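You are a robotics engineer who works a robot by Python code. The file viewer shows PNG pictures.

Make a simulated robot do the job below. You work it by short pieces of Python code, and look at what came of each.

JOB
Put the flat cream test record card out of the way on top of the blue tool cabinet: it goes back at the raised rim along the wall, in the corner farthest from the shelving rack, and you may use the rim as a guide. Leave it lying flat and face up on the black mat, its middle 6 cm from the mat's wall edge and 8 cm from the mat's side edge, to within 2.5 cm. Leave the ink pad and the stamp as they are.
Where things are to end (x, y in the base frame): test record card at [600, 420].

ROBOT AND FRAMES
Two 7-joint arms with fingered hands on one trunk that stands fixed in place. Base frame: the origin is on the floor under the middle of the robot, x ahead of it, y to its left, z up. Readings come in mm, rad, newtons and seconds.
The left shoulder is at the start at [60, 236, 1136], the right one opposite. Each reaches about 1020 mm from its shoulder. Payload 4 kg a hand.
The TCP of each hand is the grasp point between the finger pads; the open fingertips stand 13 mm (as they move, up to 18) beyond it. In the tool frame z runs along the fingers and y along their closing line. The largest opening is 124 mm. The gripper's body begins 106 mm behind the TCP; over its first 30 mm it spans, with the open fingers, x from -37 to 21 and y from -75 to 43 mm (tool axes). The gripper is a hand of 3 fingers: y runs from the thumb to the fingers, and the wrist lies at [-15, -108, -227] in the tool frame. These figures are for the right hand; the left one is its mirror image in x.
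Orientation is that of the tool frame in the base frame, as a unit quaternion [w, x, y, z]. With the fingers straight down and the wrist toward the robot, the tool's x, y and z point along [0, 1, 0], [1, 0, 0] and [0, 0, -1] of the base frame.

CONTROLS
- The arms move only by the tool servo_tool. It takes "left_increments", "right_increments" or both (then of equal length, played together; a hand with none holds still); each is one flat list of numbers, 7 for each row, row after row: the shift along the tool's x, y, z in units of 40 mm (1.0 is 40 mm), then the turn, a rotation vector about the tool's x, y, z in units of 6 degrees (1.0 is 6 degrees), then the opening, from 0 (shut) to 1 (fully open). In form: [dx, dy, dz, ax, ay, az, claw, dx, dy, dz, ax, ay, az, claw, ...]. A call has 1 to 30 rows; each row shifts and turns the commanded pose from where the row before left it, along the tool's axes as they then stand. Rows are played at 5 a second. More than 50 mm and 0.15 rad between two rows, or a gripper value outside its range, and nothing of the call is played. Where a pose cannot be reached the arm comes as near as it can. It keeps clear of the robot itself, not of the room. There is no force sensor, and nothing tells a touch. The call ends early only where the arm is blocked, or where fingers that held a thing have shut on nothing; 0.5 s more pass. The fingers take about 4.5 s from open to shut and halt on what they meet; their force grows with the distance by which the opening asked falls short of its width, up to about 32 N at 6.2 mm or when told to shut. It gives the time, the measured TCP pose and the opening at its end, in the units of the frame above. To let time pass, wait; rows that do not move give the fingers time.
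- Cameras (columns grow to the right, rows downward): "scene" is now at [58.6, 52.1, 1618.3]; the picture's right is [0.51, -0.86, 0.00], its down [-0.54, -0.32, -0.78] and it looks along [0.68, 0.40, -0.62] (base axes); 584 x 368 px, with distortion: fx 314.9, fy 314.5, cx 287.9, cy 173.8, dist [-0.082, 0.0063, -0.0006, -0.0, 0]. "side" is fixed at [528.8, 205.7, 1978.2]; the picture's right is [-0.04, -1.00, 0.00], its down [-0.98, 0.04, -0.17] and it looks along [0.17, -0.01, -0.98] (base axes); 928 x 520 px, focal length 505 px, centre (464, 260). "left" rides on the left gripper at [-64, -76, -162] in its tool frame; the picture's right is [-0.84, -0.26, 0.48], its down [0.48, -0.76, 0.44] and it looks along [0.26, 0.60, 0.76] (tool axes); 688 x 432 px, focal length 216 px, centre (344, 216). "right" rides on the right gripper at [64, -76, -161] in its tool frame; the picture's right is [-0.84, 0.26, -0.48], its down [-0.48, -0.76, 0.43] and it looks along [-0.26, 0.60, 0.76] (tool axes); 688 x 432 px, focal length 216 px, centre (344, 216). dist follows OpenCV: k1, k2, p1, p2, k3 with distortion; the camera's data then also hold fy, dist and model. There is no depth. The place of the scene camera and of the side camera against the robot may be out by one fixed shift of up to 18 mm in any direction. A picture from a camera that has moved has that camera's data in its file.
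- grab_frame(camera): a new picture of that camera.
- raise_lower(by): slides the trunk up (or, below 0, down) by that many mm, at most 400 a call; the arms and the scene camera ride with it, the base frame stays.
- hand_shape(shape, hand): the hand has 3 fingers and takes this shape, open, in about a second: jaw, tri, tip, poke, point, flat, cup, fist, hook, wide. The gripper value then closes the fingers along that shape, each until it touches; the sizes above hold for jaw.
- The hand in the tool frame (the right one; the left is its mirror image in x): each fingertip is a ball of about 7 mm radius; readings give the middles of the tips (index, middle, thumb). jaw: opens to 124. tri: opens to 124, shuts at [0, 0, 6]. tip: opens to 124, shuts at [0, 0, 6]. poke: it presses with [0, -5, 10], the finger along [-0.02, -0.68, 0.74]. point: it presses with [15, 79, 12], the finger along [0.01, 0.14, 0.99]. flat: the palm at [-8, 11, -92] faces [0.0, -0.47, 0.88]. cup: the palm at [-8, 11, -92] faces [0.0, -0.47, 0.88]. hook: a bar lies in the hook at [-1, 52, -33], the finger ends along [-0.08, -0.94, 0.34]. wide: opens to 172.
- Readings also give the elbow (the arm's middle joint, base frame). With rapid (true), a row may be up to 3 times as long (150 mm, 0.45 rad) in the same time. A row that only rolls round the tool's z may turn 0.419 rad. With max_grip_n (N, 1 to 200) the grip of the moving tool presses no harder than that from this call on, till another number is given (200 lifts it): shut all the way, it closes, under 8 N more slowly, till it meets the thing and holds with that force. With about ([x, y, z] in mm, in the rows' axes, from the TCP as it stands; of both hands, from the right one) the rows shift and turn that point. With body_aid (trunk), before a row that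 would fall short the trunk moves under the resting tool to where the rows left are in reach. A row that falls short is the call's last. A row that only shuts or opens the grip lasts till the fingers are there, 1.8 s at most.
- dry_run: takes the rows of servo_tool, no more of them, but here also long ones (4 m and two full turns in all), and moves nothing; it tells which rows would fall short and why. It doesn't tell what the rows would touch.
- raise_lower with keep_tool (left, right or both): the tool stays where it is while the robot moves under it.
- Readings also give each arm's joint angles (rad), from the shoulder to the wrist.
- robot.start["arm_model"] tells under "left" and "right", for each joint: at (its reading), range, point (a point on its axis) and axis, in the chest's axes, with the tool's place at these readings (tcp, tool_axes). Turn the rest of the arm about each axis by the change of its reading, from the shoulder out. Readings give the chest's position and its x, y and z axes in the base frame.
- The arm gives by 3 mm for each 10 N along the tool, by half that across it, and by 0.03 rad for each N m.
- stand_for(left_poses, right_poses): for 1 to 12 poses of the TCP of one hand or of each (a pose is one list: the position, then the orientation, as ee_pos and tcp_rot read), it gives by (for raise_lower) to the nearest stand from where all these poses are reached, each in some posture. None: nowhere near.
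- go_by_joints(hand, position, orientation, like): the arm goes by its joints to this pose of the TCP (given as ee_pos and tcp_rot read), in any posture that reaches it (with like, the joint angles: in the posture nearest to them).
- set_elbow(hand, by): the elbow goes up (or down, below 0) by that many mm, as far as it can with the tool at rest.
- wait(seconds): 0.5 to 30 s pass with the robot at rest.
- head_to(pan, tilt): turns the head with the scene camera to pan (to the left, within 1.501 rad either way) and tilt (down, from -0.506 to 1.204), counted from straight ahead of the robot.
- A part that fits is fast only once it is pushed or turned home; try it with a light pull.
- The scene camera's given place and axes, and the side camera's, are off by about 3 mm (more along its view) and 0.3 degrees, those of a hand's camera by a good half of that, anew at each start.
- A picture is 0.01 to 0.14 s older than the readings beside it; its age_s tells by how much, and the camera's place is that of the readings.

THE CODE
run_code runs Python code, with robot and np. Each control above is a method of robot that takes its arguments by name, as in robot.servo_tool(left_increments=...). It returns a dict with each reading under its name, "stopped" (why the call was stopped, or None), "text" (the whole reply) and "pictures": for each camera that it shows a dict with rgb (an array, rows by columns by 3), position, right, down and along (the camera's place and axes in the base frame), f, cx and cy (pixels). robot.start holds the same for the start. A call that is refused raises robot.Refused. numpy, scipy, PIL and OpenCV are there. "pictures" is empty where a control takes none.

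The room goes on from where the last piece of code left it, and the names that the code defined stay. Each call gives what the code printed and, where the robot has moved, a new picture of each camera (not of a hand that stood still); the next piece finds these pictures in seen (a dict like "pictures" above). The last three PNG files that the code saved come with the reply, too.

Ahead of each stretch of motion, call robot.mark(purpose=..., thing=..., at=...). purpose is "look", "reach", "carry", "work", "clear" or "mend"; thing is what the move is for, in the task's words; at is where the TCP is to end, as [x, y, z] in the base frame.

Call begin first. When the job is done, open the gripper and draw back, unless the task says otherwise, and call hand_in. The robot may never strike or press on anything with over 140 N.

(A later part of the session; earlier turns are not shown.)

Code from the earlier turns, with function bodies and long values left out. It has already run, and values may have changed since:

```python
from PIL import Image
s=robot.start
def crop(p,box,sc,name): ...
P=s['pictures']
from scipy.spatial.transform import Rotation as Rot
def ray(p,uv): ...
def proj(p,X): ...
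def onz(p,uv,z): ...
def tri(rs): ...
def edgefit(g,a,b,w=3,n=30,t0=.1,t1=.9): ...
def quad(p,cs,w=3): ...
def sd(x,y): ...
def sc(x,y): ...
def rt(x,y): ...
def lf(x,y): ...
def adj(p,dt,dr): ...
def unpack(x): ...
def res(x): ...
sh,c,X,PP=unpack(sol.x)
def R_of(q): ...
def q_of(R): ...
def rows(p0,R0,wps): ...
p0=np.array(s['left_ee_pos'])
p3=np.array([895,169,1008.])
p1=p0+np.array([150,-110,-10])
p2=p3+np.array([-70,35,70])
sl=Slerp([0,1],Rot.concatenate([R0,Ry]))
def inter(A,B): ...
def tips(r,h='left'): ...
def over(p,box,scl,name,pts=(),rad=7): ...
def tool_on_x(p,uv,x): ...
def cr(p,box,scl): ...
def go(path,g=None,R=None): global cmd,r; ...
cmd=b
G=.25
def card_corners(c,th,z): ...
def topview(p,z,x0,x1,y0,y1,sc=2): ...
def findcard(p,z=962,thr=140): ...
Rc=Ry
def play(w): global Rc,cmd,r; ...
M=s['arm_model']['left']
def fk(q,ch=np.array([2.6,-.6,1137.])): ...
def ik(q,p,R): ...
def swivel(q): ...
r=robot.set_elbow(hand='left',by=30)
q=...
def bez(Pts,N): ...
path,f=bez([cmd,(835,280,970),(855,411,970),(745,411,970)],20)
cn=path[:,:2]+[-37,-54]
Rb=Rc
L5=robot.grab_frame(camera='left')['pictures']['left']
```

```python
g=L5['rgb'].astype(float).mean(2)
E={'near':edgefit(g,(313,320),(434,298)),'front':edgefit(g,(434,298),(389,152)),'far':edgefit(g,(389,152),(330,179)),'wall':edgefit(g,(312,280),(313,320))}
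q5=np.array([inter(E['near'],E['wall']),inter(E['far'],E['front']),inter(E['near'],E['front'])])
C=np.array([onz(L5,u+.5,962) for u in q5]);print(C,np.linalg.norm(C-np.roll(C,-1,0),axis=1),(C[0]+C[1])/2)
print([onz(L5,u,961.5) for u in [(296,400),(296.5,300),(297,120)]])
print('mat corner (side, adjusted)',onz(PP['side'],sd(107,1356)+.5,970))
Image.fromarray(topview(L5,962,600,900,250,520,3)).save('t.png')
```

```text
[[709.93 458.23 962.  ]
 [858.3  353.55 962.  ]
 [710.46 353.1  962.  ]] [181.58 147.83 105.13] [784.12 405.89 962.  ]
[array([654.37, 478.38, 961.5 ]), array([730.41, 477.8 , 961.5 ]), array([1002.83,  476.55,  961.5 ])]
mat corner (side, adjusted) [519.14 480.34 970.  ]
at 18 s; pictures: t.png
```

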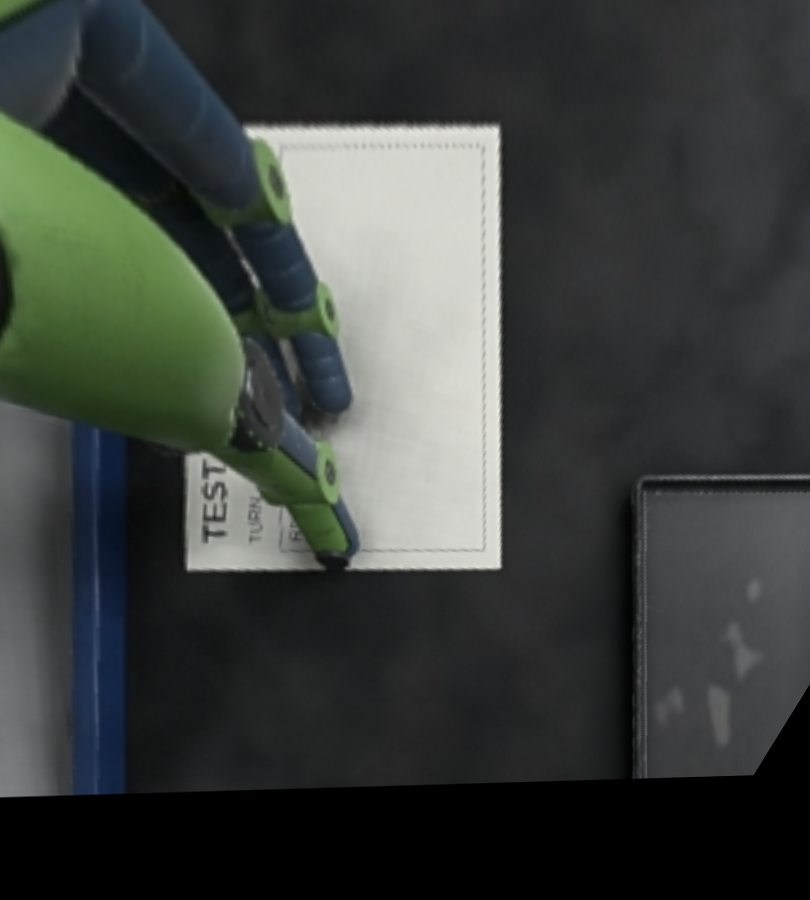

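```python
end=np.array([561.5,424.5,970])
path,f=bez([cmd,(690,418,970),(620,424,970),end],15)
robot.mark(purpose='carry',thing='test record card',at=[561.5,424.5,973])
play([(p,Rc,G) for p in path])
L6=robot.grab_frame(camera='left')['pictures']['left'];print(findcard(L6,thr=110))
Image.fromarray(topview(L6,962,480,760,280,520,3)).save('t.png')
```

```text
stopped None cmd [561.5 424.5 970. ]
t 20.9
left_ee_pos [562.5, 425.1, 974.7]
left_tcp_rot [-0.014, 0.633, 0.773, -0.021]
left_opening 30.9
left_fingertips [[-8.1, 23.0, 4.9], [9.5, 22.4, 4.8], [0.4, -23.2, 7.9]]
left_joint angles [-0.017, 0.293, -0.426, 2.108, -0.843, 0.073, 0.564]
left_elbow [206.8, 372.1, 1479.2]
chest position [1.4, 0.8, 1134.9]
[[586.38 421.61 968.69]
 [582.33 438.75 968.73]
 [539.32 420.81 967.97]]
[610.25 413.75 147.5   93.5    0.  ]
at 21 s; pictures: scene, left, side, t.png
```

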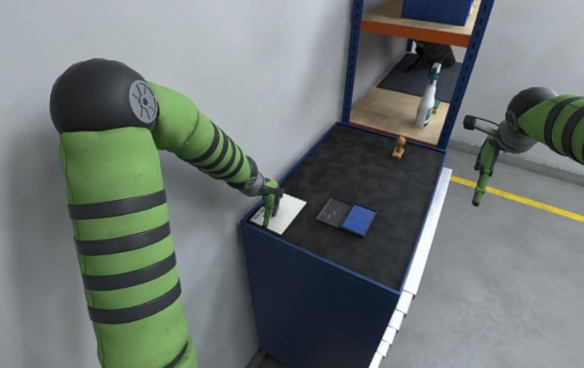

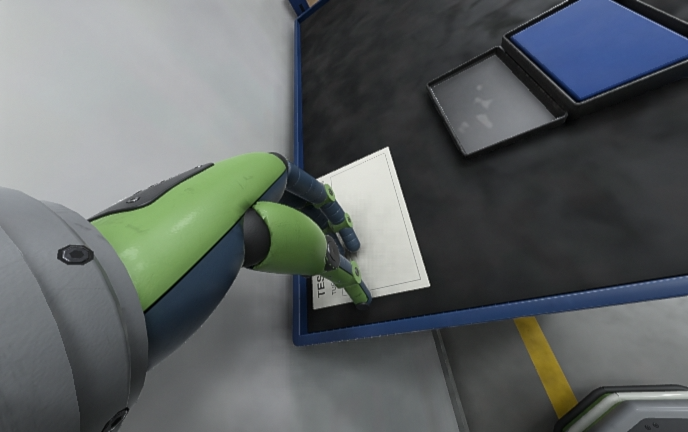

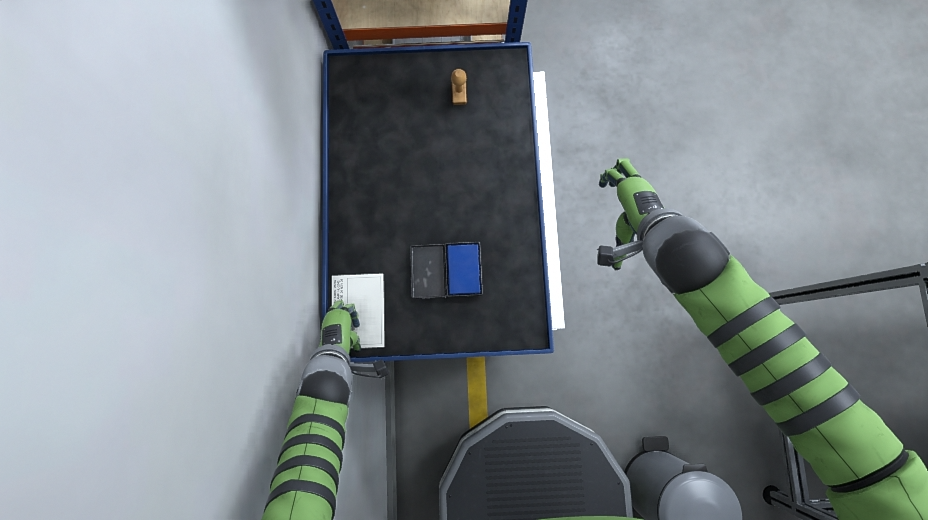

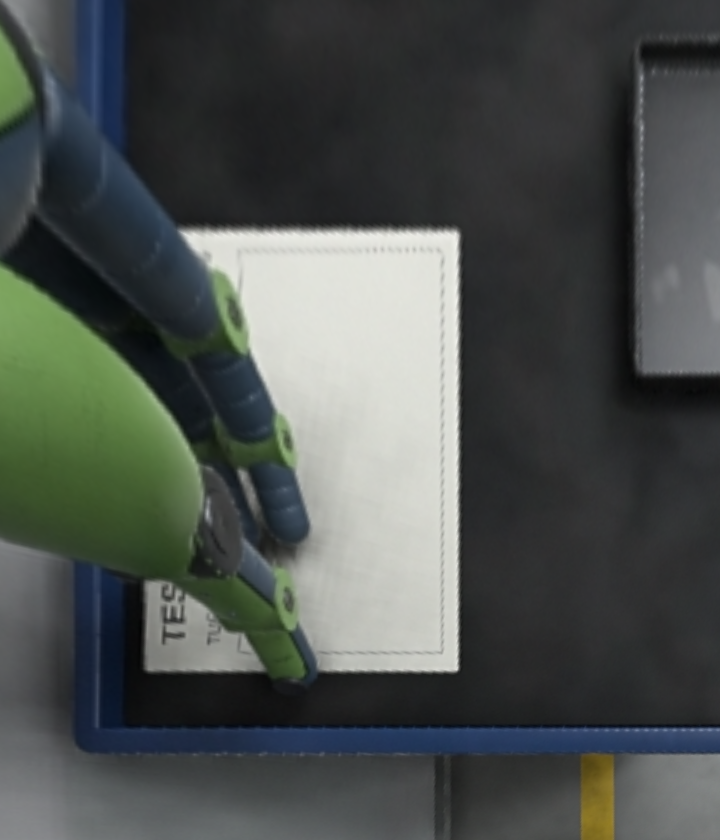

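```python
end=np.array([470,390,1120.])
path,f=bez([cmd,cmd+[0,0,90],end+[55,20,-15],end],14)
q=np.array(r['left_joint angles'])
el=[]
for p in path: q=ik(q,p,Rc); el.append(fk(q)[2][3][1])
print(np.array(el)); assert max(el)<420
gs=[G]*3+list(np.linspace(G,1,12)[1:])
robot.mark(purpose='clear',thing='test record card',at=end.tolist())
play([(p,Rc,g_) for p,g_ in zip(path,gs)])
L7=robot.grab_frame(camera='left')['pictures']['left'];S7=robot.grab_frame(camera='side')['pictures']['side']
Sa=dict(PP['side']);Sa['rgb']=S7['rgb']
print(findcard(Sa,963),findcard(L7,thr=110))
W=Image.new('RGB',(1740,1080));W.paste(cr(P['side'],(300,20,590,380),3),(0,0));W.paste(cr(S7,(300,20,590,380),3),(870,0));W.save('w.png')
```

```text
[374.97 378.02 381.83 384.68 385.3  384.57 383.15 381.45 379.69 377.95 376.16 374.78 373.9  373.59]
stopped None cmd [ 470.  390. 1120.]
t 24.2
left_ee_pos [467.9, 389.9, 1120.9]
left_tcp_rot [-0.017, 0.634, 0.773, -0.023]
left_opening 118.3
left_fingertips [[-8.3, 68.7, 5.2], [8.8, 67.6, 4.3], [0.4, -69.2, 1.8]]
left_joint angles [0.045, -0.171, -0.147, 2.231, -0.679, 0.487, 0.405]
left_elbow [30.9, 380.3, 1510.7]
chest position [1.7, 0.1, 1135.3]
[[ 536.5   395.1  1111.81]
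 [ 532.13  411.67 1112.72]
 [ 399.97  376.75 1123.05]]
[611.25 419.5  148.5  105.     0.  ] [608.5  417.25 150.   106.5    0.  ]
at 24 s; pictures: scene, left, side, w.png
```

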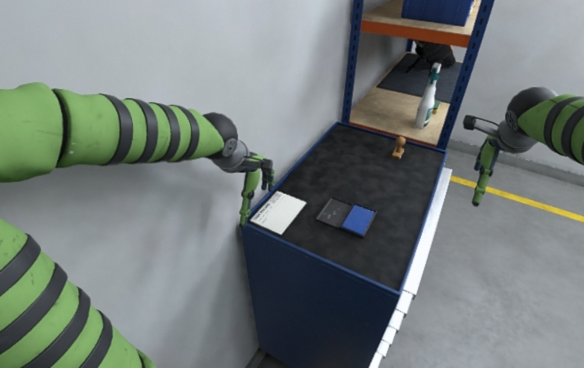

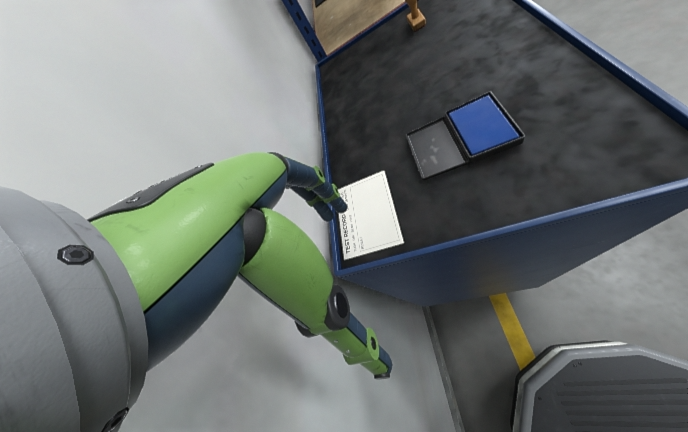

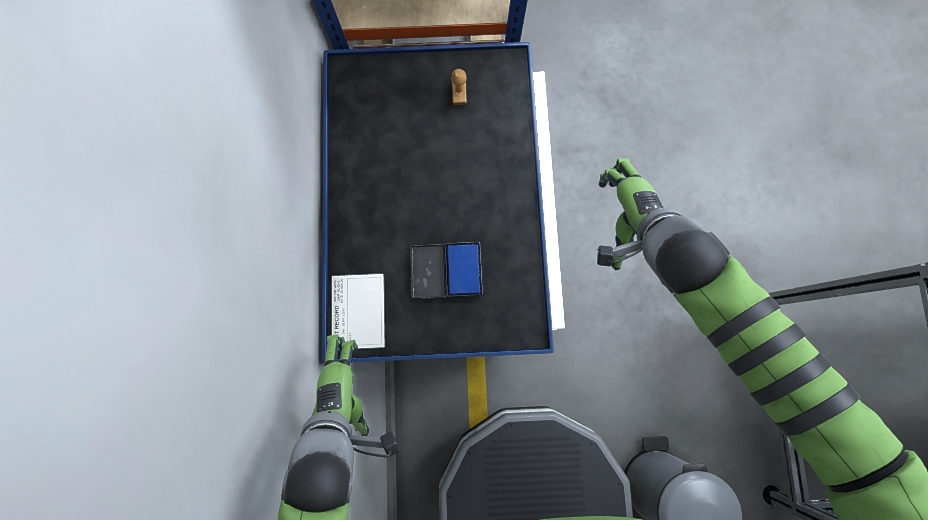

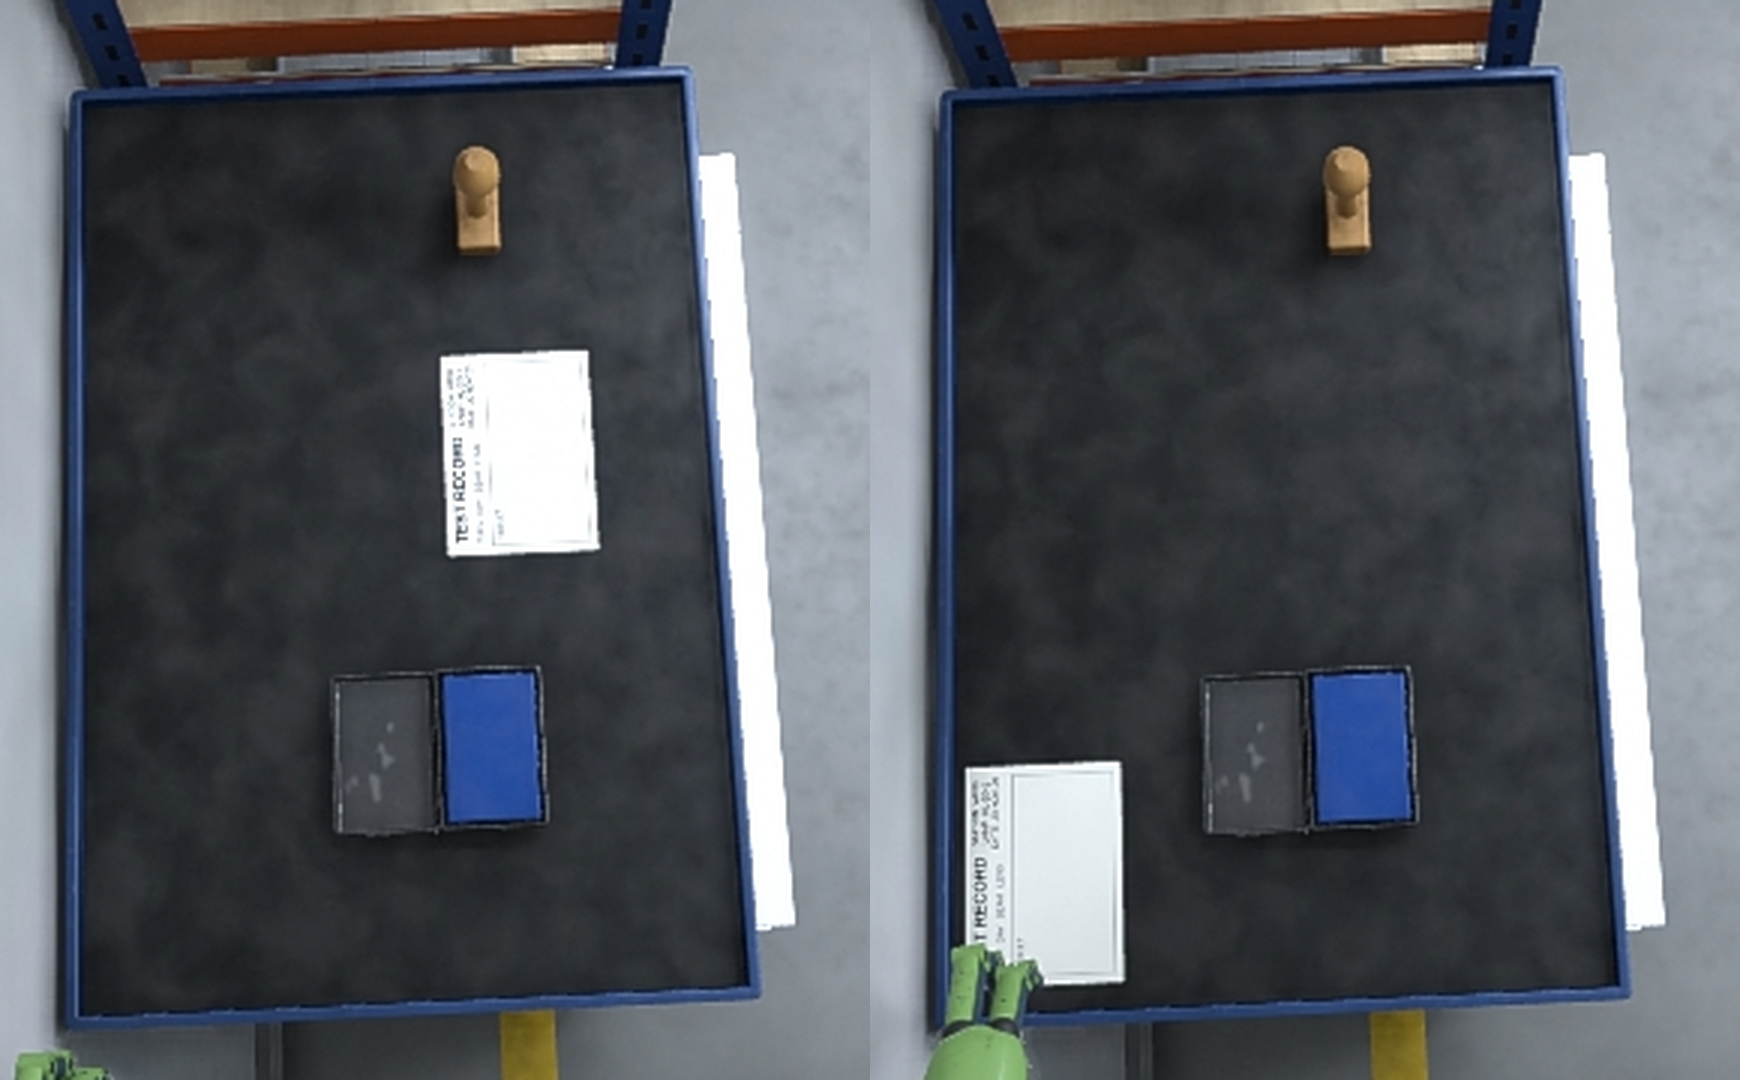

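Request:
hand_in()

```text
Handed in.
```

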